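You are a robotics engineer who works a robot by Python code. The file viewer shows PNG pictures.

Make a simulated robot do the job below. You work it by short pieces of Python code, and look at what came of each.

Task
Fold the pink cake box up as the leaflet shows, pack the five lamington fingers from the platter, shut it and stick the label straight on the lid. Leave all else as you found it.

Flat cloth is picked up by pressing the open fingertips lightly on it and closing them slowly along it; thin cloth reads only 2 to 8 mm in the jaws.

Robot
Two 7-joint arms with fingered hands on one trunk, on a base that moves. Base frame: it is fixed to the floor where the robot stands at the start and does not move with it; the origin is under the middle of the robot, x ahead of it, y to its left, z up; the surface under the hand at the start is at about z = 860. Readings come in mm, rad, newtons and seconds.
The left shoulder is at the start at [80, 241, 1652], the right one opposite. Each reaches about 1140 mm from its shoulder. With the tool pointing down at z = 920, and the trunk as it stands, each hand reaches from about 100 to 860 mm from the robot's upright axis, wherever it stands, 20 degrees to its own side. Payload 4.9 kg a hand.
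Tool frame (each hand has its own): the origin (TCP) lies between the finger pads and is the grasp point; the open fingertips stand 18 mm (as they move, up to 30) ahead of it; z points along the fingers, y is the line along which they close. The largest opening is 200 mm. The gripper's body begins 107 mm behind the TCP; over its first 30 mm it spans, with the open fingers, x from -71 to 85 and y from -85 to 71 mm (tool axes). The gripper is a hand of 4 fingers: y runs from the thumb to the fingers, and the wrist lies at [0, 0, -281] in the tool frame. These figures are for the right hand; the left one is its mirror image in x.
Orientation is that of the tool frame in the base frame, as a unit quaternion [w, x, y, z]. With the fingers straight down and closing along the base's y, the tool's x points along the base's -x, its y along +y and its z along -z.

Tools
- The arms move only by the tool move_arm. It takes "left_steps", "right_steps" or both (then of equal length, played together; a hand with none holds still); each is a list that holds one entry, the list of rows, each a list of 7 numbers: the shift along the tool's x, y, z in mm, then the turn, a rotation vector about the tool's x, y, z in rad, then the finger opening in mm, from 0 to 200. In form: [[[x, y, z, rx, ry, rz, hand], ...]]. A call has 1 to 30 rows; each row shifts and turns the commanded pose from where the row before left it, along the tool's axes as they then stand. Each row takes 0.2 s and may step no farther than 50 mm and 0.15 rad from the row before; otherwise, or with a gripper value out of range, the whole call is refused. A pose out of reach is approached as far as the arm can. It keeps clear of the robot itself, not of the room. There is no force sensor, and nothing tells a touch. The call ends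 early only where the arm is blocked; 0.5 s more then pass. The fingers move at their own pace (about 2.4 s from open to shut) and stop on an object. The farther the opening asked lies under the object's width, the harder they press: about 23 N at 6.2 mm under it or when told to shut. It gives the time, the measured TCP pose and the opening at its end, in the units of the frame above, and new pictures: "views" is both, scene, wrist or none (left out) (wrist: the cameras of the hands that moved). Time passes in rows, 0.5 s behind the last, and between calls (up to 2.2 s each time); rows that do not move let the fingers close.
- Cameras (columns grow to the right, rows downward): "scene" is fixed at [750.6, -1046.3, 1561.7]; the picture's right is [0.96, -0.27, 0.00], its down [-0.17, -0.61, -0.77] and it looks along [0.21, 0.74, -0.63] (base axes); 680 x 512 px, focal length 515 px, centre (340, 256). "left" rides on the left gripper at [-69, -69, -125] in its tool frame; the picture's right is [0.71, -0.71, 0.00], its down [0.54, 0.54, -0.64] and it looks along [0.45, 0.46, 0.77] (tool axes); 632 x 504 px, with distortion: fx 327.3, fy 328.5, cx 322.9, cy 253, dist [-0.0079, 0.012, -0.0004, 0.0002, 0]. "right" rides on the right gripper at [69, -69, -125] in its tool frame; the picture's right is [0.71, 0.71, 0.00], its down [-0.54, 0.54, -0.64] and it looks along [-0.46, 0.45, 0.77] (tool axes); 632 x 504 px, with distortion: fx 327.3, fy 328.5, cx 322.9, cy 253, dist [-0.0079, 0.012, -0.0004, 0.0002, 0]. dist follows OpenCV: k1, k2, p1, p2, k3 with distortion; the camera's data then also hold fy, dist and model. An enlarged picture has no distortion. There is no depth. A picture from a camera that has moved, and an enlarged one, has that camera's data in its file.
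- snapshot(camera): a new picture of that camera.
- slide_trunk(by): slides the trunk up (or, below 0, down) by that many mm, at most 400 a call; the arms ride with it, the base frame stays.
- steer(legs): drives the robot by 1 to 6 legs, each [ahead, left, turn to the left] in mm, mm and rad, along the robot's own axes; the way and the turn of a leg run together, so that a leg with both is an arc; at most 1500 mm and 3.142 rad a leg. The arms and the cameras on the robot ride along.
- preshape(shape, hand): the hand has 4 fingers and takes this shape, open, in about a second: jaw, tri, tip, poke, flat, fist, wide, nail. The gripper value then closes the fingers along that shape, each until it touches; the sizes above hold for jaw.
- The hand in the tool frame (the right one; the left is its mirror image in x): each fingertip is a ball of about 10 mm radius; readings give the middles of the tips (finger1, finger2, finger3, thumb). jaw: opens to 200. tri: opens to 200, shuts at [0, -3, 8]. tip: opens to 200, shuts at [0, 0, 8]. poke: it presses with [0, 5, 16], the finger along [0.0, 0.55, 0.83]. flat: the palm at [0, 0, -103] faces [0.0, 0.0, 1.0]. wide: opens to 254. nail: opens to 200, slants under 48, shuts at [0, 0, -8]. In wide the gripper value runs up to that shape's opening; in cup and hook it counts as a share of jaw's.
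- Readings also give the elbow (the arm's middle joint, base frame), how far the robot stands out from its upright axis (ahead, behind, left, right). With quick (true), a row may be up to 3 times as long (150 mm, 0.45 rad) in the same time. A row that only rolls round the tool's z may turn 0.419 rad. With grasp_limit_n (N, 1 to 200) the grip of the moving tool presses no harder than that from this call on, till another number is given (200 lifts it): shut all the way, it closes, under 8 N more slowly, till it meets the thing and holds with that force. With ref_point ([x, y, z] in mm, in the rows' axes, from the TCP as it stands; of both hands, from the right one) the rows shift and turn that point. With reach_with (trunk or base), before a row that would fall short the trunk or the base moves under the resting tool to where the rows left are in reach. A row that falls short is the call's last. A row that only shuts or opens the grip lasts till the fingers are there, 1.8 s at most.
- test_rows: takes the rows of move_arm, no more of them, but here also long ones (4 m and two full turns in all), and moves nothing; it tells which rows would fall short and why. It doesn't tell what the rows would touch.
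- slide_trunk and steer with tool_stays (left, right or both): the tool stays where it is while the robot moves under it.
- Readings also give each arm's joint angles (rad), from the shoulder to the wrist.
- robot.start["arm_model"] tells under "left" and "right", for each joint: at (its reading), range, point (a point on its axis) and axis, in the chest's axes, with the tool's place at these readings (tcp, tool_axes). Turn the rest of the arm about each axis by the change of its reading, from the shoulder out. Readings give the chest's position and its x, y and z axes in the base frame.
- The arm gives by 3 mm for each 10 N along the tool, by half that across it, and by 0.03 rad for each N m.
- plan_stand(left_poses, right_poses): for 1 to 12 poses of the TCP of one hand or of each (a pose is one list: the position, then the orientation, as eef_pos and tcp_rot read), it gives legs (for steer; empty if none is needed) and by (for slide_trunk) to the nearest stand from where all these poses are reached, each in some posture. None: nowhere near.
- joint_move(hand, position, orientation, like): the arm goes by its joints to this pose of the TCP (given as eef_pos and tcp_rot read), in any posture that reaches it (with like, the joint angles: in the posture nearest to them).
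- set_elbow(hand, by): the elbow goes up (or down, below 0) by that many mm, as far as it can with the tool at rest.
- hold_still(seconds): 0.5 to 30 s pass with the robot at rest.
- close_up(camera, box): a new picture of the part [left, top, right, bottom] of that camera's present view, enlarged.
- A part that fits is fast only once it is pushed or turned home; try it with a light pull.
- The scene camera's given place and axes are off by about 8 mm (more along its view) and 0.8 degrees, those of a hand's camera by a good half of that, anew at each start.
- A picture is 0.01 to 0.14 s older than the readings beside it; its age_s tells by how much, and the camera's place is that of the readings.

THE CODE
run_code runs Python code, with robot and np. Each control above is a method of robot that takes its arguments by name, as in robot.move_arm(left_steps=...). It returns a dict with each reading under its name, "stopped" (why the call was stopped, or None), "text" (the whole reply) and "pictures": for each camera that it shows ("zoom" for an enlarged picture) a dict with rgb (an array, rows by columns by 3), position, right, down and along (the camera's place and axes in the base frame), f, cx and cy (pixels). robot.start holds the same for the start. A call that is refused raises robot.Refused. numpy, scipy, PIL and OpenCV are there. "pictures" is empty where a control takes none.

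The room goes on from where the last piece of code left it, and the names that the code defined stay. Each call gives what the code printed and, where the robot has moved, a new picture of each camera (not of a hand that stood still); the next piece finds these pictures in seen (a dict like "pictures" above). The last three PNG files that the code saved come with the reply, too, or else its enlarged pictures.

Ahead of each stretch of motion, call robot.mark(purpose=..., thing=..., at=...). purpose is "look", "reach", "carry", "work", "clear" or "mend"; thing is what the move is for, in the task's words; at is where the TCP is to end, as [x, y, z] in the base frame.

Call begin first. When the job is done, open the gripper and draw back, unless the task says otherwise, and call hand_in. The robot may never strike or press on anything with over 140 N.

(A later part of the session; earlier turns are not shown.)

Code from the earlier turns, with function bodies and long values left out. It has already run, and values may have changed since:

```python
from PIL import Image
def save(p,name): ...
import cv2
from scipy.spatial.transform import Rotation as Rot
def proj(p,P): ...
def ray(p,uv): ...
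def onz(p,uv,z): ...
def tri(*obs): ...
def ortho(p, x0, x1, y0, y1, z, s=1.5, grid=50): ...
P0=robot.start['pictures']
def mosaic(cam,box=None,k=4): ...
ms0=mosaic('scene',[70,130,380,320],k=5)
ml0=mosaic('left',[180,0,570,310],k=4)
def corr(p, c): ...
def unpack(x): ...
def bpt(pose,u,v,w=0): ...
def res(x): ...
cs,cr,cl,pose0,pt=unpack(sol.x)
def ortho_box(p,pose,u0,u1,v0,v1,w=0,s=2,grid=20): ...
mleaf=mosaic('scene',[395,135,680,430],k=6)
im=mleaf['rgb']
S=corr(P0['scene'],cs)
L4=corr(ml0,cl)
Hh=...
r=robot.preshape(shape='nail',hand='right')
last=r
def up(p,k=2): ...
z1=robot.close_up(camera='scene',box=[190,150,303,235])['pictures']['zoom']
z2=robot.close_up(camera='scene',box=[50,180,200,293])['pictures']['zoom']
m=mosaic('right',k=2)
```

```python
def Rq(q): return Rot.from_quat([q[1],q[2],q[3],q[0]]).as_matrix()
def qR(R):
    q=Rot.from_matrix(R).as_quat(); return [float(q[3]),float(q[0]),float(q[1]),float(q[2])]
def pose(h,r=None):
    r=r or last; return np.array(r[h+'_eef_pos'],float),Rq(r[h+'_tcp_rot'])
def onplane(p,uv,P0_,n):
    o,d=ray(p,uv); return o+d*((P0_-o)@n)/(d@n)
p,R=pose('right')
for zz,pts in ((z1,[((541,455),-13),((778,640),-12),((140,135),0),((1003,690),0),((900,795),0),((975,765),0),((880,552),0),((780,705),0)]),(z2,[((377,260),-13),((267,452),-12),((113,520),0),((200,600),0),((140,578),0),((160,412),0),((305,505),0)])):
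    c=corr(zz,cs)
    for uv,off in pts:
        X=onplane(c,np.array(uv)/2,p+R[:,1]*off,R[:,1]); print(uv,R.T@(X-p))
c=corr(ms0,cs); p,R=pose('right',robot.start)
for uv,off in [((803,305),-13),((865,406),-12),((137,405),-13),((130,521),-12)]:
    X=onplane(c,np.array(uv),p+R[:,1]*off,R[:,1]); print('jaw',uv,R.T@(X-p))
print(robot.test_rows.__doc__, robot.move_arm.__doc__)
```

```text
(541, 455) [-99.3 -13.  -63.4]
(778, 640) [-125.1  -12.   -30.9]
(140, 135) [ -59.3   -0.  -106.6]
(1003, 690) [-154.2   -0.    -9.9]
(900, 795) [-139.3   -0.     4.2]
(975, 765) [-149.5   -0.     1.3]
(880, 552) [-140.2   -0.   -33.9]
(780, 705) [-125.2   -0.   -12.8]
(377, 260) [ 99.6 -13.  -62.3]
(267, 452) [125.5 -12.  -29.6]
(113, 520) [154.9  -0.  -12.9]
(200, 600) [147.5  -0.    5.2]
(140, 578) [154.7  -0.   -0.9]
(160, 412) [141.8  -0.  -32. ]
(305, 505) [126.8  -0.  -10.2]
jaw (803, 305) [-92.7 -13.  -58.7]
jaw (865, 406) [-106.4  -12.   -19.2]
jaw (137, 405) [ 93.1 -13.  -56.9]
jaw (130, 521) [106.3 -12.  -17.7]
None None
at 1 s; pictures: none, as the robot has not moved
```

```python
lib=r'''
import numpy as np, cv2
from scipy.spatial.transform import Rotation as Rot, Slerp
from scipy.optimize import least_squares
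d2r=np.pi/180
def Rx(a): return Rot.from_rotvec([a*d2r,0,0]).as_matrix()
def Ry(a): return Rot.from_rotvec([0,a*d2r,0]).as_matrix()
def Rz(a): return Rot.from_rotvec([0,0,a*d2r]).as_matrix()
def rod(a,t):
    K=np.array([[0,-a[2],a[1]],[a[2],0,-a[0]],[-a[1],a[0],0]]); return np.eye(3)+np.sin(t)*K+(1-np.cos(t))*K@K
AM=robot.start['arm_model']
def fk(h,q):
    m=AM[h]; R=np.eye(3); t=np.zeros(3); pts=[]; axs=[]
    for i in range(7):
        a=np.array(m['axis'][i]); a=a/np.linalg.norm(a); p=np.array(m['point'][i])
        pts.append(R@p+t); axs.append(R@a)
        Ri=rod(a,q[i]-m['at'][i]); t=t+R@(p-Ri@p); R=R@Ri
    return R@np.array(m['tcp'])+t,R@np.array(m['tool_axes']).T,np.array(pts),np.array(axs)
def ik(h,p,R,stand,q0,margin=0.03):
    # stand: x,y,heading(deg),chest z
    Rc=Rz(stand[2]); c=np.array([stand[0],stand[1],stand[3]])+Rc@[6,0,0]
    pl=Rc.T@(p-c); Rl=Rc.T@R; rg=np.array(AM[h]['range']); lo=rg[:,0]+margin; hi=rg[:,1]-margin
    q0=np.clip(q0,lo+1e-4,hi-1e-4)
    def f(q):
        a,b,_,_=fk(h,q); return np.r_[a-pl,300*Rot.from_matrix(b@Rl.T).as_rotvec(),1.0*(q-q0)]
    def J(q):
        a,b,P,A=fk(h,q); return np.vstack([np.cross(A,a-P).T,300*A.T,np.eye(7)])
    s=least_squares(f,q0,J,bounds=(lo,hi),max_nfev=60)
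    return s.x,float(np.linalg.norm(s.fun[:6])),Rc@fk(h,s.x)[2][3]+c
R0=np.array([[-1.,0,0],[0,1,0],[0,0,-1]])
def ori(yaw,lean=0,az=180):
    """box-frame orientation: fingers down, tool y at azimuth yaw (deg from +u), then the body leaned by lean toward azimuth az"""
    return rod(np.array([-np.sin(az*d2r),np.cos(az*d2r),0]),lean*d2r)@Rz(yaw-90)@R0
# ---- box model (w=0 is the upper face of the flat base)
def _m(P): return [(u,-v) for u,v in P]
EAR=[(79.5,115),(79.5,183),(84,187.5),(134,187.5),(147,162.5),(150,115)]
FLAP=[(155,107),(158,122),(168,138),(190,156),(218,173.4),(272,173.4),(297,107)]
PAN={'base':(None,None,None,[(-76.5,-118),(76.5,-118),(76.5,118),(-76.5,118)]),
'F':('base',(-76.5,0),(0,1),[(-152,-115.5),(-76.5,-115.5),(-76.5,115.5),(-152,115.5)]),
'B':('base',(76.5,0),(0,-1),[(152,-115.5),(76.5,-115.5),(76.5,115.5),(152,115.5)]),
'lid':('B',(152,0),(0,-1),[(152,-107),(302.5,-107),(302.5,107),(152,107)]),
'tuck':('lid',(302.5,0),(0,-1),[(302.5,-103),(352,-103),(367,-97),(372.5,-83),(372.5,83),(367,97),(352,103),(302.5,103)])}
for s,n in ((1,'L'),(-1,'R')):
    g=(lambda P:P) if s==1 else _m
    PAN['eB'+n]=('B',(0,115*s),(s,0),g(EAR)); PAN['eF'+n]=('F',(0,115*s),(s,0),g([(-u,v) for u,v in EAR]))
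    PAN['fl'+n]=('lid',(0,107*s),(s,0),g(FLAP))
    PAN['o'+n]=('base',(0,118*s),(s,0),g([(-78,118),(78,118),(78,194),(-78,194)]))
    PAN['s'+n]=('o'+n,(0,194*s),(s,0),g([(-74,194),(74,194),(74,200.5),(-74,200.5)]))
    PAN['i'+n]=('s'+n,(0,200.5*s),(s,0),g([(-74,200.5),(74,200.5),(71,273.5),(-71,273.5)]))
def panT(ang):
    T={}
    for n,(par,p,a,_) in PAN.items():
        if par is None: T[n]=(np.eye(3),np.zeros(3)); continue
        R,t=T[par]; p=np.array([p[0],p[1],-1.0]); Ri=rod(np.array([a[0],a[1],0.]),ang.get(n,0)*d2r)
        T[n]=(R@Ri,t+R@(p-Ri@p))
    return T
def pp(ang,n,u,v,w=0):
    R,t=panT(ang)[n]; return R@np.array([u,v,w],float)+t
def polys(ang):
    T=panT(ang); return {n:np.array([T[n][0]@np.array([u,v,0.])+T[n][1] for u,v in PAN[n][3]]) for n in PAN}
def dpoly(Q,P):
    P=np.array(P,float); d=np.full(len(Q),1e9); ins=np.zeros(len(Q),bool)
    for i in range(len(P)):
        a,b=P[i],P[(i+1)%len(P)]; e=b-a; t=np.clip((Q-a)@e/(e@e),0,1); d=np.minimum(d,np.linalg.norm(Q-a-t[:,None]*e,axis=1))
        if a[1]!=b[1]: ins^=((a[1]>Q[:,1])!=(b[1]>Q[:,1]))&(Q[:,0]<a[0]+(Q[:,1]-a[1])*e[0]/e[1])
    return np.where(ins,0,d)
def clear_box(S,ang):
    T=panT(ang); out={}
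    for n in PAN:
        R,t=T[n]; L=(S[:,:3]-t)@R
        d=np.hypot(dpoly(L[:,:2],PAN[n][3]),L[:,2]+1)-1-S[:,3]; i=int(d.argmin()); out[n]=(round(float(d[i]),1),i)
    return out
# ---- hand model
FB=np.array([55.,-111.])
def finger2d(tip,slant=0):
    tip=np.array(tip,float); s=slant*d2r; a=np.array([-np.sin(s),np.cos(s)]); o=np.array([np.cos(s),np.sin(s)])
    dip=tip-26.3*a-3.3*o; e=dip-FB; D=min(np.linalg.norm(e),106.9); e=e/np.linalg.norm(e)
    x=(66**2-41**2+D*D)/(2*D); y=np.sqrt(max(66**2-x*x,0)); return [FB,FB+x*e+y*np.array([e[1],-e[0]]),dip,tip]
DIRS=[(1,0),(0,1),(-1,0),(0,-1)]
def fingers(shape,g):
    r=10+g/2
    if shape=='jaw': return [finger2d((r,8))]*4
    sp=[FB,np.array([99.5,-63]),np.array([125.3,-30]),np.array([145,-13.])]
    if shape=='tip': return [sp,finger2d((r,8))]*2
    if shape=='nail': return [sp,finger2d((r,8)) if g>60 else finger2d((r,NAILZ),NAILS)]*2
    if shape=='poke': return POKE
NAILZ=-8; NAILS=55
_c=[FB,np.array([89,-54.]),np.array([50,-42.]),np.array([30,-60.])]
POKE=[_c,_c,_c,[FB,np.array([32,-49.]),np.array([12,-13.]),np.array([0.5,8.])]]
def handS(h,shape,g):
    S=[];N=[]; sx=1 if h=='right' else -1
    for k,(f,d) in enumerate(zip(fingers(shape,g),DIRS)):
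        for j,(n,r) in enumerate(((5,14),(3,13),(3,12))):
            for t in np.arange(n)/n:
                q=f[j]+(f[j+1]-f[j])*t; S.append([sx*d[0]*q[0],d[1]*q[0],q[1],r]); N.append('f%d_%d'%(k+1,j))
        q=f[3]; S.append([sx*d[0]*q[0],d[1]*q[0],q[1],10.5]); N.append('tip%d'%(k+1))
    for a in range(8):
        rr=46 if a%2==0 else 36
        S.append([rr*np.cos(a*np.pi/4),rr*np.sin(a*np.pi/4),-130,26]); N.append('palm')
    for z,r in ((-128,26),(-160,52),(-200,44),(-235,44),(-281,58)): S.append([0,0,z,r]); N.append('body')
    S.append([sx*72,-72,-130,20]); N.append('cam'); S.append([sx*50,-50,-145,14]); N.append('cam')
    return np.array(S,float),N
def place(h,shape,g,p,R):
    S,N=handS(h,shape,g); S[:,:3]=S[:,:3]@R.T+p; return S,N
def hh(A,B):
    (S,N),(S2,N2)=A,B; d=np.linalg.norm(S[:,None,:3]-S2[None,:,:3],axis=2)-S[:,None,3]-S2[None,:,3]
    i,j=np.unravel_index(d.argmin(),d.shape); return round(float(d[i,j]),1),N[i],N2[j]
def report(A,ang,lim=15):
    S,N=A; c=clear_box(S,ang); o={n:(d,N[i]) for n,(d,i) in c.items() if d<lim}
    d=S[:,2]-S[:,3]+2; i=int(d.argmin())
    if d[i]<lim: o['table']=(round(float(d[i]),1),N[i])
    return o
'''
open('lib.py','w').write(lib); exec(lib)
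BP=pose0.copy()
def b2w(p,R=None,bp=None):
    bp=BP if bp is None else bp
    Rb=Rz(bp[2]/d2r); P=np.array([bp[0],bp[1],bp[3]])+np.asarray(p,float)@Rb.T
    return P if R is None else (P,Rb@R)
def w2b(p,R=None,bp=None):
    bp=BP if bp is None else bp
    Rb=Rz(bp[2]/d2r); P=(np.asarray(p,float)-np.array([bp[0],bp[1],bp[3]]))@Rb
    return P if R is None else (P,Rb.T@R)
def circ(c,r,z): return np.array([[c[0]+r*np.cos(a),c[1]+r*np.sin(a),z] for a in np.linspace(0,2*np.pi,90)])
im=cv2.resize(P0['scene']['rgb'],None,fx=2,fy=2)
for r_,z,col in ((300,30,(255,0,0)),(300,150,(0,255,0)),(250,280,(0,255,255)),(200,500,(255,255,0)),(150,860,(255,0,255))):
    cv2.polylines(im,[np.int32(proj(S,circ((2,0),r_,z))*2)],False,col,1)
Image.fromarray(im).save('m1.png')
keyR={'front':((-128,-60,5),ori(0,10,180)),'frontEnd':((-14,-60,65),ori(0,0)),'back':((266,-125,5),ori(0,10,0)),'backEnd':((-30,-125,200),ori(0,20,180)),
'side':((0,-250,5),ori(90,10,-90)),'side45':((0,-270,5),ori(90,45,-90)),'roll':((0,-60,100),ori(90,20,-90)),'earB':((95,-165,40),ori(90,45,-60)),'hold':((20,-60,10),ori(90,45,-100))}
np.set_printoptions(precision=2)
for stand in [(0,0,0,1651),(100,-35,3.5,1600),(150,-60,3.5,1550),(150,-60,3.5,1450),(150,-100,12,1550),(190,-130,12,1550)]:
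    print(stand)
    for n,(p,R) in keyR.items():
        s=''
        for h in ('right','left'):
            if h=='left': M=np.diag([1,-1,1.]); p2=M@p; R2=M@R@np.diag([-1,1,1.])
            else: p2,R2=p,R
            q,e,el=ik(h,*b2w(p2,R2),stand,np.array(AM[h]['at'])*[1,1,1,1,1,1,0.5]); s+=' | %5.1f %s'%(e,q)
        print('  %8s'%n,s)
```

```text
(0, 0, 0, 1651)
     front  |   0.0 [-0.2   0.06 -0.18  1.45 -0.04 -1.34  0.32] |   0.0 [-0.27  0.06 -0.16  1.45 -0.07 -1.35  0.49]
  frontEnd  |   0.0 [-0.34  0.43  0.07  1.1  -0.03 -1.53  0.21] |   0.0 [-0.21  0.41 -0.13  1.13  0.05 -1.54  0.39]
      back  | 167.2 [-0.13  0.94 -0.1   0.19  0.1  -0.98  0.09] | 152.9 [-0.11  0.93  0.02  0.19  0.01 -1.    0.15]
   backEnd  |   0.0 [-0.16  0.16 -0.06  1.77 -0.04 -1.59  0.15] |   0.0 [-0.16  0.13 -0.1   1.8  -0.09 -1.61  0.3 ]
      side  |   0.0 [ 0.1   0.49 -0.03  0.84  0.19 -1.36 -1.75] |   0.0 [ 0.23  0.38 -0.22  1.02  0.26 -1.4  -1.58]
    side45  |  30.0 [ 0.32  0.76  0.05  0.19  0.68 -1.32 -2.27] |   0.3 [ 0.32  0.7   0.27  0.25  0.53 -1.35 -2.24]
      roll  |   0.0 [-0.11  0.42 -0.04  1.16  0.37 -1.55 -1.49] |   0.0 [ 0.01  0.37 -0.22  1.23  0.42 -1.51 -1.32]
      earB  | 103.1 [ 0.11  0.88 -0.14  0.19  0.7  -1.39 -1.85] |  79.7 [ 0.17  0.87 -0.36  0.19  0.95 -1.37 -1.78]
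      hold  |   0.0 [-0.09  0.57  0.32  0.53  0.66 -1.22 -2.09] |   0.0 [-0.03  0.42  0.11  0.76  0.8  -1.17 -1.9 ]
(100, -35, 3.5, 1600)
     front  |   0.0 [-0.03 -0.17 -0.38  1.79 -0.13 -1.48  0.41] |   0.0 [-0.33 -0.16 -0.14  1.79 -0.1  -1.49  0.46]
  frontEnd  |   0.0 [-0.28  0.18 -0.07  1.57  0.02 -1.76  0.36] |   0.0 [-0.22  0.19 -0.15  1.57  0.03 -1.76  0.37]
      back  |  73.2 [-0.13  0.96 -0.07  0.19  0.09 -1.17  0.14] |  73.0 [-0.14  0.96 -0.02  0.19  0.05 -1.17  0.13]
   backEnd  |   0.0 [-0.09 -0.02 -0.2   2.11 -0.1  -1.76  0.25] |   0.0 [-0.21 -0.02 -0.07  2.11 -0.1  -1.76  0.25]
      side  |   0.0 [ 0.13  0.15 -0.02  1.46  0.18 -1.63 -1.67] |   0.0 [ 0.16  0.15 -0.05  1.46  0.18 -1.63 -1.66]
    side45  |   0.0 [ 0.26  0.3   0.22  1.07  0.63 -1.74 -2.05] |   0.1 [ 0.18  0.31  0.35  1.07  0.58 -1.76 -2.07]
      roll  |   0.0 [-0.07  0.17 -0.11  1.64  0.37 -1.73 -1.32] |   0.0 [-0.03  0.17 -0.15  1.64  0.37 -1.73 -1.31]
      earB  |  11.1 [ 0.13  0.86  0.05  0.19  0.55 -1.58 -1.86] |  10.6 [ 0.15  0.87 -0.11  0.19  0.69 -1.57 -1.85]
      hold  |   0.0 [ 0.    0.13  0.03  1.3   0.79 -1.38 -1.74] |   0.0 [-0.01  0.13  0.04  1.3   0.79 -1.38 -1.74]
(150, -60, 3.5, 1550)
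     front  |   0.0 [-0.01 -0.25 -0.49  1.97 -0.19 -1.59  0.46] |   0.0 [-0.35 -0.28 -0.1   2.02 -0.1  -1.59  0.44]
  frontEnd  |   0.0 [-0.29  0.13 -0.15  1.77  0.02 -1.9   0.45] |   0.0 [-0.21  0.08 -0.12  1.82  0.01 -1.91  0.34]
      back  |  25.9 [-0.18  0.99  0.    0.19  0.03 -1.31  0.17] |  20.3 [-0.11  0.99 -0.03  0.19  0.05 -1.32  0.11]
   backEnd  |   0.0 [-0.12 -0.05 -0.26  2.27 -0.15 -1.9   0.31] |   0.0 [-0.22 -0.08 -0.03  2.31 -0.09 -1.89  0.21]
      side  |   0.0 [ 0.08  0.04 -0.02  1.71  0.18 -1.76 -1.6 ] |   0.0 [ 0.09  0.05  0.09  1.7   0.17 -1.78 -1.72]
    side45  |   0.0 [ 0.24  0.13  0.19  1.41  0.71 -1.85 -1.9 ] |   0.0 [ 0.35  0.19  0.18  1.35  0.67 -1.91 -1.99]
      roll  |   0.0 [-0.1   0.1  -0.15  1.85  0.37 -1.84 -1.21] |   0.0 [-0.06  0.08 -0.07  1.87  0.37 -1.89 -1.32]
      earB  |   0.0 [ 0.01  0.54  0.17  0.91  0.54 -1.93 -1.64] |   0.0 [ 0.19  0.56 -0.01  0.87  0.62 -1.94 -1.67]
      hold  |   0.0 [ 0.02  0.   -0.05  1.58  0.77 -1.44 -1.59] |   0.0 [-0.01  0.01  0.11  1.57  0.78 -1.52 -1.68]
(150, -60, 3.5, 1450)
     front  |   0.0 [-0.08 -0.18 -0.47  2.17 -0.18 -1.85  0.48] |   0.0 [-0.35 -0.23 -0.11  2.23 -0.1  -1.84  0.42]
  frontEnd  |   0.0 [ 0.62  0.54 -1.37  1.93  0.59 -1.98  0.98] |   0.0 [ 0.8   0.55 -1.46  1.98  0.61 -1.98  0.91]
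      back  |   0.0 [-0.21  0.99  0.13  0.44 -0.09 -1.6   0.15] |   0.0 [-0.1   0.93 -0.06  0.56  0.07 -1.66  0.13]
   backEnd  |   0.0 [-1.62  0.53  1.45  2.39 -0.61 -1.98 -0.29] |   0.0 [ 1.6  -0.57 -1.61  2.43 -0.59 -1.98 -0.46]
      side  |   0.1 [ 0.85  0.12 -0.85  1.91  0.29 -1.98 -1.46] |   0.0 [ 1.11  0.17 -1.04  1.89  0.35 -1.98 -1.51]
    side45  |   0.0 [ 0.71  0.14 -0.34  1.66  0.85 -1.98 -1.67] |   0.0 [-1.63 -0.57  1.64  1.59  1.35 -1.6  -1.52]
      roll  |   0.0 [ 0.52  0.26 -0.87  2.    0.58 -1.98 -0.94] |   0.0 [ 0.81  0.3  -1.08  2.02  0.66 -1.98 -0.97]
      earB  |   0.0 [ 0.4   0.55 -0.5   1.2   1.02 -1.98 -1.3 ] |   0.0 [ 0.55  0.59 -0.64  1.17  1.09 -1.98 -1.34]
      hold  |   0.0 [ 0.02  0.01 -0.05  1.81  0.77 -1.61 -1.42] |   0.0 [-0.01  0.01  0.1   1.81  0.79 -1.69 -1.51]
(150, -100, 12, 1550)
     front  |   0.0 [ 0.04 -0.27 -0.49  1.98 -0.22 -1.6   0.55] |   0.0 [-0.36 -0.23 -0.11  1.98 -0.08 -1.59  0.32]
  frontEnd  |   0.0 [-0.22  0.09 -0.14  1.81  0.02 -1.9   0.52] |   0.0 [-0.24  0.15 -0.17  1.74  0.03 -1.89  0.27]
      back  |   8.4 [-0.08  0.98  0.09  0.19 -0.04 -1.33  0.2 ] |  44.5 [-0.21  1.   -0.09  0.19  0.09 -1.28  0.08]
   backEnd  |   0.0 [-0.07 -0.09 -0.27  2.31 -0.19 -1.91  0.38] |   0.0 [-0.22 -0.01 -0.08  2.24 -0.05 -1.88  0.12]
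      side  |   0.0 [ 0.11 -0.04  0.05  1.8   0.18 -1.76 -1.55] |   0.0 [ 0.15  0.15 -0.08  1.58  0.19 -1.77 -1.75]
    side45  |   0.0 [ 0.3   0.04  0.23  1.52  0.73 -1.84 -1.86] |   0.0 [ 0.32  0.31  0.06  1.18  0.67 -1.87 -2.02]
      roll  |   0.0 [-0.05  0.04 -0.11  1.91  0.35 -1.83 -1.15] |   0.0 [-0.04  0.15 -0.18  1.78  0.4  -1.88 -1.37]
      earB  |   0.0 [ 0.1   0.44  0.19  1.08  0.58 -1.96 -1.58] |   0.0 [ 0.06  0.75  0.04  0.53  0.54 -1.84 -1.8 ]
      hold  |   0.0 [ 0.09 -0.07 -0.03  1.65  0.76 -1.4  -1.55] |   0.0 [-0.03  0.1   0.03  1.46  0.78 -1.55 -1.73]
(190, -130, 12, 1550)
     front  |   0.0 [ 0.04 -0.31 -0.59  1.99 -0.27 -1.6   0.63] |   0.0 [-0.37 -0.33 -0.05  2.06 -0.06 -1.57  0.27]
  frontEnd  |   0.0 [-0.25  0.06 -0.22  1.85  0.02 -1.91  0.62] |   0.0 [-0.22  0.05 -0.13  1.86  0.01 -1.91  0.2 ]
      back  |   0.0 [-0.18  0.8   0.17  0.56 -0.08 -1.52  0.23] |  17.9 [-0.17  0.99 -0.06  0.19  0.06 -1.32  0.04]
   backEnd  |   0.0 [-0.09 -0.13 -0.36  2.35 -0.25 -1.93  0.47] |   0.0 [-0.22 -0.1  -0.    2.33 -0.03 -1.89  0.06]
      side  |   0.0 [ 0.06 -0.12  0.02  1.88  0.18 -1.75 -1.47] |   0.0 [ 0.13  0.09  0.03  1.66  0.17 -1.8  -1.84]
    side45  |   0.0 [ 0.29 -0.07  0.19  1.64  0.77 -1.8  -1.8 ] |   5.6 [-1.84 -0.65  1.57  1.26  1.46 -1.44 -1.79]
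      roll  |   0.0 [-0.09 -0.01 -0.17  1.97  0.33 -1.81 -1.07] |   0.0 [-0.07  0.07 -0.07  1.88  0.38 -1.93 -1.44]
      earB  |   0.0 [ 0.06  0.33  0.16  1.24  0.64 -1.97 -1.48] |   0.0 [ 0.15  0.61 -0.05  0.78  0.59 -1.95 -1.77]
      hold  |   0.0 [ 0.07 -0.14 -0.09  1.72  0.74 -1.35 -1.49] |   0.0 [-0.01  0.03  0.09  1.55  0.78 -1.62 -1.78]
at 1 s; pictures: m1.png
```

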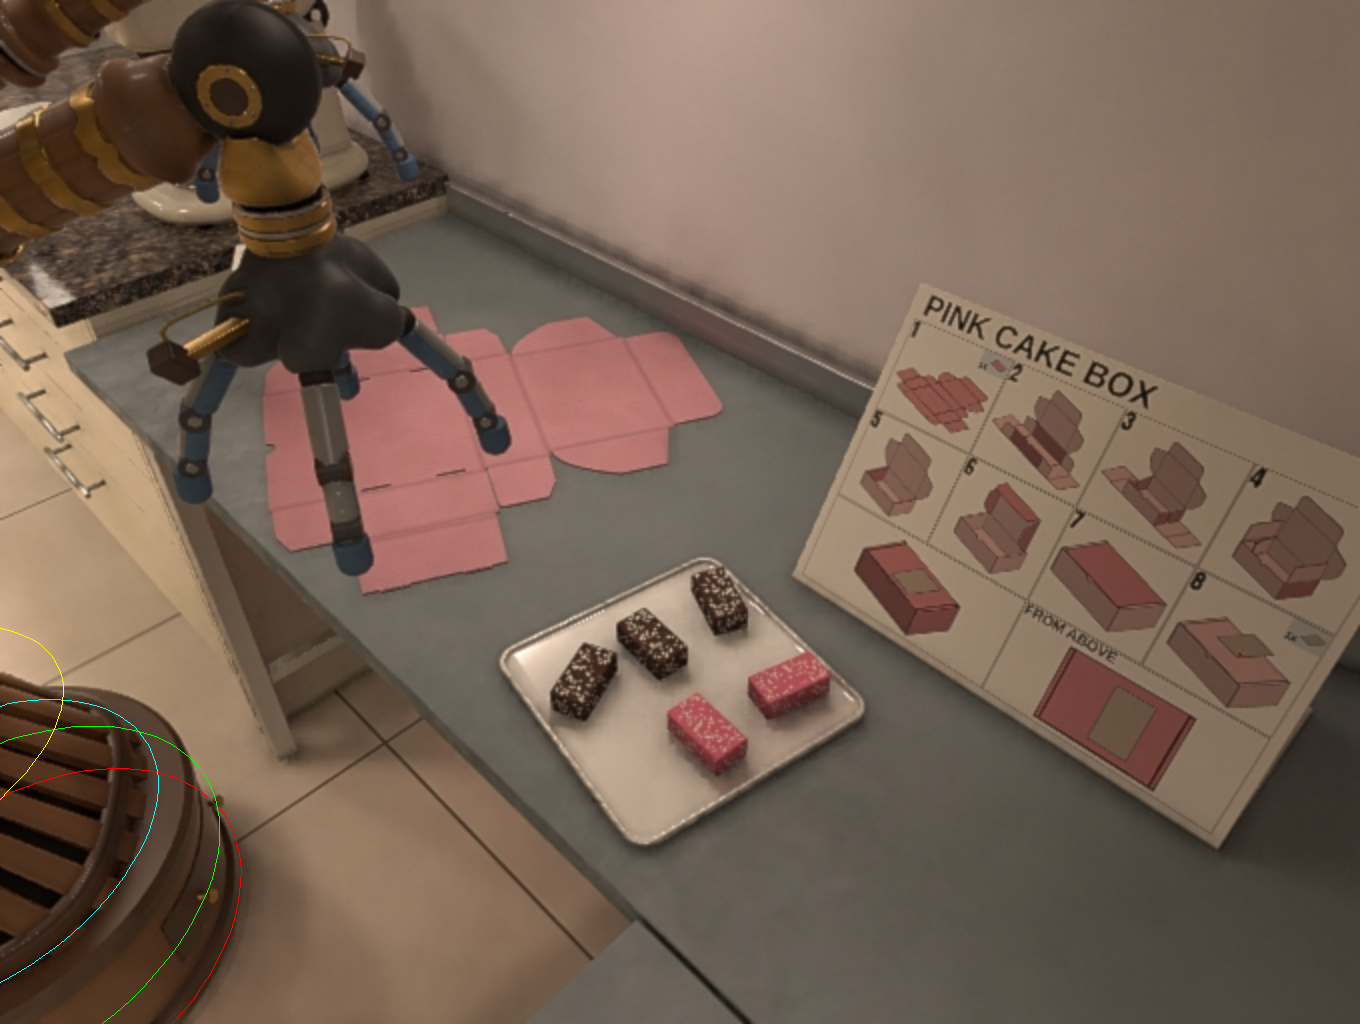

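```python
lib2=r'''
from scipy.interpolate import PchipInterpolator
def spline(W,vmax=42,wmax=0.125,n=None,ease=True):
    """W: list of (p,R,g) -> smooth list of poses, one per row (without the first)"""
    P=np.array([w[0] for w in W],float); Rs=Rot.from_matrix(np.array([w[1] for w in W])); G=np.array([w[2] for w in W],float)
    seg=[max(np.linalg.norm(P[i+1]-P[i])/vmax,(Rs[i].inv()*Rs[i+1]).magnitude()/wmax,1e-3) for i in range(len(W)-1)]
    T=np.r_[0,np.cumsum(seg)]
    N=n or int(np.ceil(T[-1]*1.08+(1.5 if ease else 0)))
    wts=np.ones(N)
    if ease and N>=4: wts[0]=wts[-1]=0.45; wts[1]=wts[-2]=0.85
    ts=np.minimum(np.cumsum(wts)/wts.sum()*T[-1],T[-1])
    Pi=PchipInterpolator(T,P)(ts) if len(W)>2 else np.array([P[0]+(P[1]-P[0])*t/T[-1] for t in ts])
    Ri=Slerp(T,Rs)(ts).as_matrix(); Gi=np.interp(ts,T,G)
    return list(zip(Pi,Ri,Gi))
def torows(start,seq):
    p,R=start[:2]; rows=[]
    for q,Q,g in seq:
        rows.append([float(x) for x in np.r_[R.T@(q-p),Rot.from_matrix(R.T@Q).as_rotvec(),g]]); p,R=q,Q
    return rows
def W(p,R,g): P,Q=b2w(p,R); return (P,Q,g)
def pad(a,n): return list(a)+[a[-1]]*(n-len(a))
def show(r=None):
    r=r or last
    for h in ('left','right'):
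        p,R=pose(h,r); e=p-CMD[h][0]; er=Rot.from_matrix(R@CMD[h][1].T).as_rotvec()/d2r
        print(h,'box',np.round(w2b(p),1),'err',np.round(e,1),'rot',np.round(er,2),'g',r[h+'_grip_width'],'q',r[h+'_joint angles']); print('   tips',r[h+'_fingertips'])
    print('t',r['t'],'stopped',r['stopped'],'base',r['robot x, y, heading'],'chest',r['chest position'])
def go(left=None,right=None,test=False,quiet=False,**kw):
    global last
    n=max(len(left or []),len(right or [])); seqs={h:pad(s,n) for h,s in (('left',left),('right',right)) if s}
    if test:
        a={h+'_steps':[torows(CMD[h],s[:30] if n<=30 else [s[i] for i in np.linspace(0,n-1,30).round().astype(int)])] for h,s in seqs.items()}
        r=robot.test_rows(**a); print(r['text']); return r
    k=int(np.ceil(n/30)); cuts=np.linspace(0,n,k+1).round().astype(int)
    for a0,a1 in zip(cuts[:-1],cuts[1:]):
        a={h+'_steps':[torows(CMD[h],s[a0:a1])] for h,s in seqs.items()}
        r=robot.move_arm(**a,**kw); last=r
        for h,s in seqs.items(): CMD[h]=s[a1-1]
        first=r['text'].split('\n')
        extra=[l for l in first if not any(l.startswith(x) for x in ('t:','left_','right_','trunk travel','robot x','stands out','chest '))]
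        if extra: print('TEXT',extra)
        if r['stopped']: print('STOPPED',r['stopped']); break
    if not quiet: show()
    return r
def check(ang,left=None,right=None,lim=12,every=1):
    n=max(len(left or []),len(right or [])); L=pad(left or [CMD['left']],n); Rr_=pad(right or [CMD['right']],n)
    for i in range(0,n,every):
        a=ang[min(i,len(ang)-1)] if isinstance(ang,list) else ang
        A=place('left',SH['left'],L[i][2],*w2b(L[i][0],L[i][1])); B=place('right',SH['right'],Rr_[i][2],*w2b(Rr_[i][0],Rr_[i][1]))
        x=hh(A,B); ra,rb=report(A,a,lim),report(B,a,lim)
        if (ra and left) or (rb and right) or x[0]<40 or i==n-1: print(i,'hh',x,'L',ra,'R',rb)
'''
open('lib2.py','w').write(lib2); exec(lib2)
CMD={h:(*pose(h),200.) for h in ('left','right')}; SH={'left':'jaw','right':'nail'}
print('leg',onz(S,(143,378),0))
RL=ori(130,42,85); RF=ori(0,10,180)
A=place('left','jaw',20,np.array([42,88,16]),RL); print(report(A,{'F':120},30))
for v in (-80,-90,-100):
    B=place('right','nail',40,np.array([-14,v,62]),ori(0)); print(v,hh(A,B))
sl=spline([CMD['left'],W((42,100,110),ori(120,30,85),50),W((42,88,42),RL,20)],n=15)
sr=spline([CMD['right'],W((-125,-150,100),ori(20,8,180),70),W((-140,-95,35),RF,40)],n=15)
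check({},sl,sr)
go(sl,sr,test=True)
for stand in [(215,-95,6,1590),(225,-110,8,1580),(230,-110,8,1600)]:
    print(stand)
    for n,(p,R) in keyR.items():
        s=''
        for h in ('right','left'):
            if h=='left': M=np.diag([1,-1,1.]); p2=M@p; R2=M@R@np.diag([-1,1,1.])
            else: p2,R2=p,R
            q,e,el=ik(h,*b2w(p2,R2),stand,np.array(AM[h]['at'])*[1,1,1,1,1,1,0.5]); s+=' | %5.1f %s'%(e,q)
        print('  %8s'%n,s)
```

```text
leg [360.31 263.82   0.  ]
{'base': (-9.9, 'tip2'), 'B': (8.5, 'tip1'), 'eBL': (13.5, 'f1_1'), 'oL': (7.3, 'f2_2'), 'table': (-7.9, 'tip2')}
-80 (15.5, 'f3_1', 'tip1')
-90 (24.0, 'f3_1', 'tip1')
-100 (32.9, 'f3_1', 'tip1')
14 hh (142.4, 'f3_1', 'f1_2') L {} R {}
every row is in reach
left fingertips at the last pose, as now bent (base frame): [[813.0, 144.0, 843.0], [658.0, 148.0, 843.0], [655.0, 32.0, 947.0], [810.0, 29.0, 948.0]]
right fingertips at the last pose, as now bent (base frame): [[552.0, 43.0, 907.0], [671.0, -94.0, 906.0], [570.0, -246.0, 907.0], [456.0, -108.0, 868.0]]
(215, -95, 6, 1590)
     front  |   0.0 [ 0.09 -0.38 -0.61  1.93 -0.3  -1.46  0.52] |   0.0 [-0.39 -0.42 -0.07  2.03 -0.1  -1.45  0.41]
  frontEnd  |   0.0 [-0.23  0.   -0.3   1.81  0.   -1.82  0.57] |   0.0 [-0.24 -0.07 -0.08  1.89 -0.   -1.82  0.28]
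      back  |   0.1 [-0.23  0.86  0.13  0.32 -0.07 -1.36  0.21] |   0.1 [-0.11  0.87 -0.03  0.31  0.04 -1.36  0.07]
   backEnd  |   0.0 [-0.04 -0.23 -0.43  2.32 -0.26 -1.79  0.39] |   0.0 [-0.27 -0.27  0.04  2.37 -0.05 -1.76  0.17]
      side  |   0.0 [ 0.03 -0.13  0.    1.8   0.18 -1.66 -1.54] |   0.0 [-0.02 -0.05  0.24  1.71  0.18 -1.71 -1.82]
    side45  |   0.0 [ 0.26 -0.04  0.17  1.52  0.74 -1.77 -1.91] |   0.0 [-1.57 -0.48  1.56  1.3   1.27 -1.52 -1.85]
      roll  |   0.0 [-0.1  -0.06 -0.2   1.92  0.32 -1.74 -1.15] |   0.0 [-0.18 -0.07  0.08  1.93  0.37 -1.83 -1.41]
      earB  |   0.0 [ 0.01  0.34  0.13  1.12  0.62 -1.9  -1.58] |   0.0 [ 0.23  0.45 -0.04  0.95  0.59 -1.95 -1.75]
      hold  |   0.0 [ 0.06 -0.14 -0.12  1.63  0.76 -1.32 -1.6 ] |   0.0 [-0.04 -0.09  0.17  1.58  0.8  -1.51 -1.8 ]
(225, -110, 8, 1580)
     front  |   0.0 [ 0.1  -0.4  -0.63  1.96 -0.32 -1.49  0.56] |   0.0 [-0.4  -0.44 -0.05  2.07 -0.09 -1.47  0.37]
  frontEnd  |   0.0 [-0.22 -0.01 -0.31  1.85 -0.   -1.84  0.61] |   0.0 [-0.25 -0.07 -0.08  1.92 -0.01 -1.85  0.25]
      back  |   0.0 [-0.25  0.73  0.16  0.61 -0.07 -1.51  0.22] |   0.0 [-0.12  0.81 -0.06  0.46  0.06 -1.44  0.06]
   backEnd  |   0.0 [-0.04 -0.24 -0.45  2.35 -0.29 -1.82  0.43] |   0.0 [-0.27 -0.27  0.05  2.4  -0.04 -1.79  0.13]
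      side  |   0.0 [ 0.03 -0.17  0.01  1.86  0.18 -1.68 -1.5 ] |   0.0 [-0.01 -0.04  0.23  1.73  0.18 -1.74 -1.85]
    side45  |   0.0 [ 0.27 -0.09  0.17  1.59  0.76 -1.78 -1.88] |   0.0 [-1.6  -0.5   1.57  1.31  1.28 -1.53 -1.85]
      roll  |   0.0 [-0.1  -0.08 -0.2   1.97  0.31 -1.75 -1.11] |   0.0 [-0.18 -0.06  0.07  1.95  0.37 -1.86 -1.43]
      earB  |   0.0 [ 0.03  0.29  0.12  1.22  0.65 -1.93 -1.53] |   0.0 [ 0.23  0.45 -0.05  0.97  0.6  -1.98 -1.75]
      hold  |   0.0 [ 0.06 -0.18 -0.12  1.69  0.75 -1.31 -1.57] |   0.0 [-0.04 -0.09  0.17  1.6   0.8  -1.55 -1.8 ]
(230, -110, 8, 1600)
     front  |   0.0 [ 0.08 -0.4  -0.62  1.92 -0.32 -1.44  0.58] |   0.0 [-0.4  -0.45 -0.05  2.02 -0.09 -1.42  0.38]
  frontEnd  |   0.0 [-0.2  -0.03 -0.33  1.82 -0.01 -1.8   0.61] |   0.0 [-0.25 -0.09 -0.08  1.89 -0.01 -1.8   0.25]
      back  |   0.0 [-0.24  0.75  0.16  0.53 -0.07 -1.44  0.23] |   0.1 [-0.13  0.85 -0.04  0.31  0.04 -1.35  0.06]
   backEnd  |   0.0 [-0.02 -0.27 -0.47  2.32 -0.3  -1.76  0.42] |   0.0 [-0.29 -0.3   0.06  2.37 -0.04 -1.73  0.14]
      side  |   0.0 [ 0.02 -0.18  0.01  1.82  0.18 -1.63 -1.51] |   0.0 [-0.02 -0.05  0.25  1.69  0.18 -1.69 -1.85]
    side45  |   0.0 [ 0.27 -0.1   0.17  1.54  0.75 -1.74 -1.92] |   0.0 [-1.61 -0.49  1.57  1.26  1.28 -1.51 -1.89]
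      roll  |   0.0 [-0.1  -0.1  -0.21  1.94  0.31 -1.7  -1.12] |   0.0 [-0.2  -0.08  0.09  1.92  0.37 -1.82 -1.45]
      earB  |   0.0 [ 0.03  0.28  0.12  1.18  0.64 -1.89 -1.56] |   0.0 [ 0.22  0.45 -0.05  0.92  0.58 -1.94 -1.78]
      hold  |   0.0 [ 0.07 -0.18 -0.13  1.64  0.76 -1.28 -1.6 ] |   0.0 [-0.04 -0.09  0.17  1.55  0.8  -1.52 -1.84]
at 1 s; pictures: scene
```

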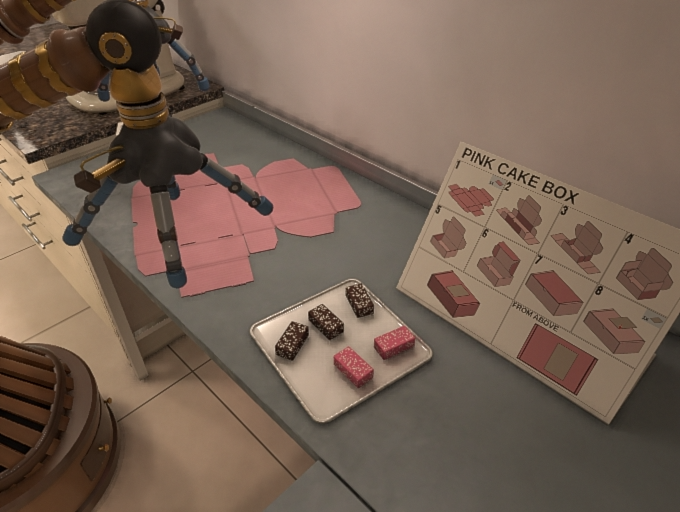

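```python
def setg(seq,g): return [(p,R,g) for p,R,_ in seq]
robot.mark(purpose='reach',thing='front wall and base of the pink cake box',at=list(map(float,sr[-1][0])))
r=go(setg(sl,20),setg(sr,40))
```

```text
TEXT ["left joints allow a turn about the tool's z of: [5.061, -1.047]", "right joints allow a turn about the tool's z of: [2.618, -3.142]"]
left box [41.1 88.7 42.9] err [-0.9  0.7  0.9] rot [0.02 0.11 0.04] g 19.3 q [-0.073, 0.63, 0.401, 0.562, 0.48, -1.386, 1.951]
   tips [[-19.1, -0.1, 8.3], [0.2, 18.8, 7.9], [19.2, 0.1, 8.1], [0.1, -20.2, 7.8]]
right box [-141.6  -96.1   36. ] err [-1.5 -1.2  1. ] rot [-0.05  0.02 -0.22] g 39.4 q [-0.279, -0.009, -0.026, 1.604, -0.045, -1.422, 0.25]
   tips [[139.2, -0.8, -6.9], [-0.3, 29.6, -7.8], [-139.0, -0.1, -7.5], [0.3, -28.2, -8.2]]
t 5.1 stopped None base [1.7, 0.4, -0.002] chest [5.8, 1.2, 1651.4]
at 5 s; pictures: scene, right, left
```

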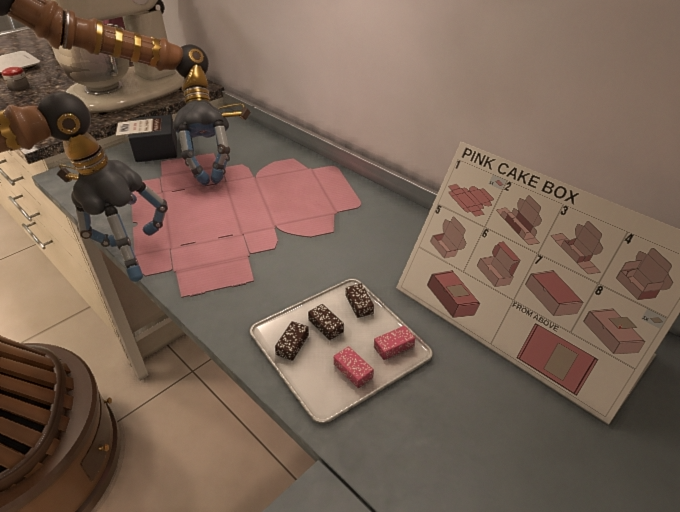

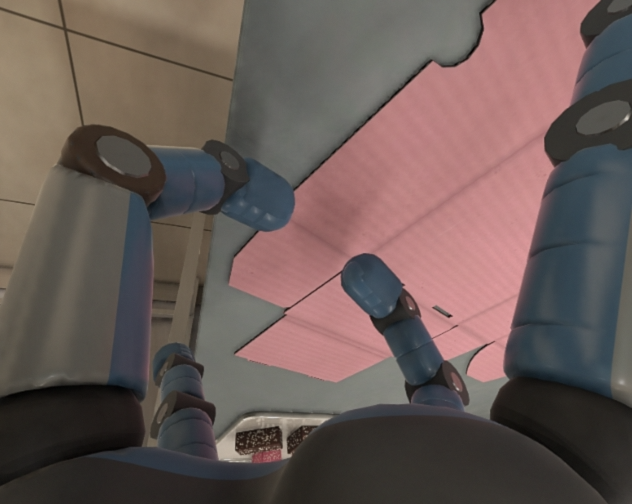

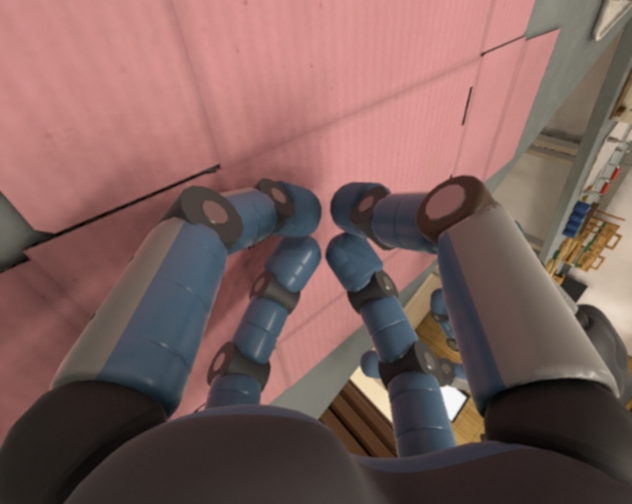

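```python
last1=last
ms1=mosaic('scene',[55,90,270,310],k=6); save(ms1,'m1.png')
mr1=mosaic('right',[140,0,540,400],k=4); save(mr1,'m2.png')
ml1=mosaic('left',[0,0,632,300],k=2.5); save(ml1,'m3.png')
```

```text
at 5 s; pictures: m1.png, m2.png, m3.png
```

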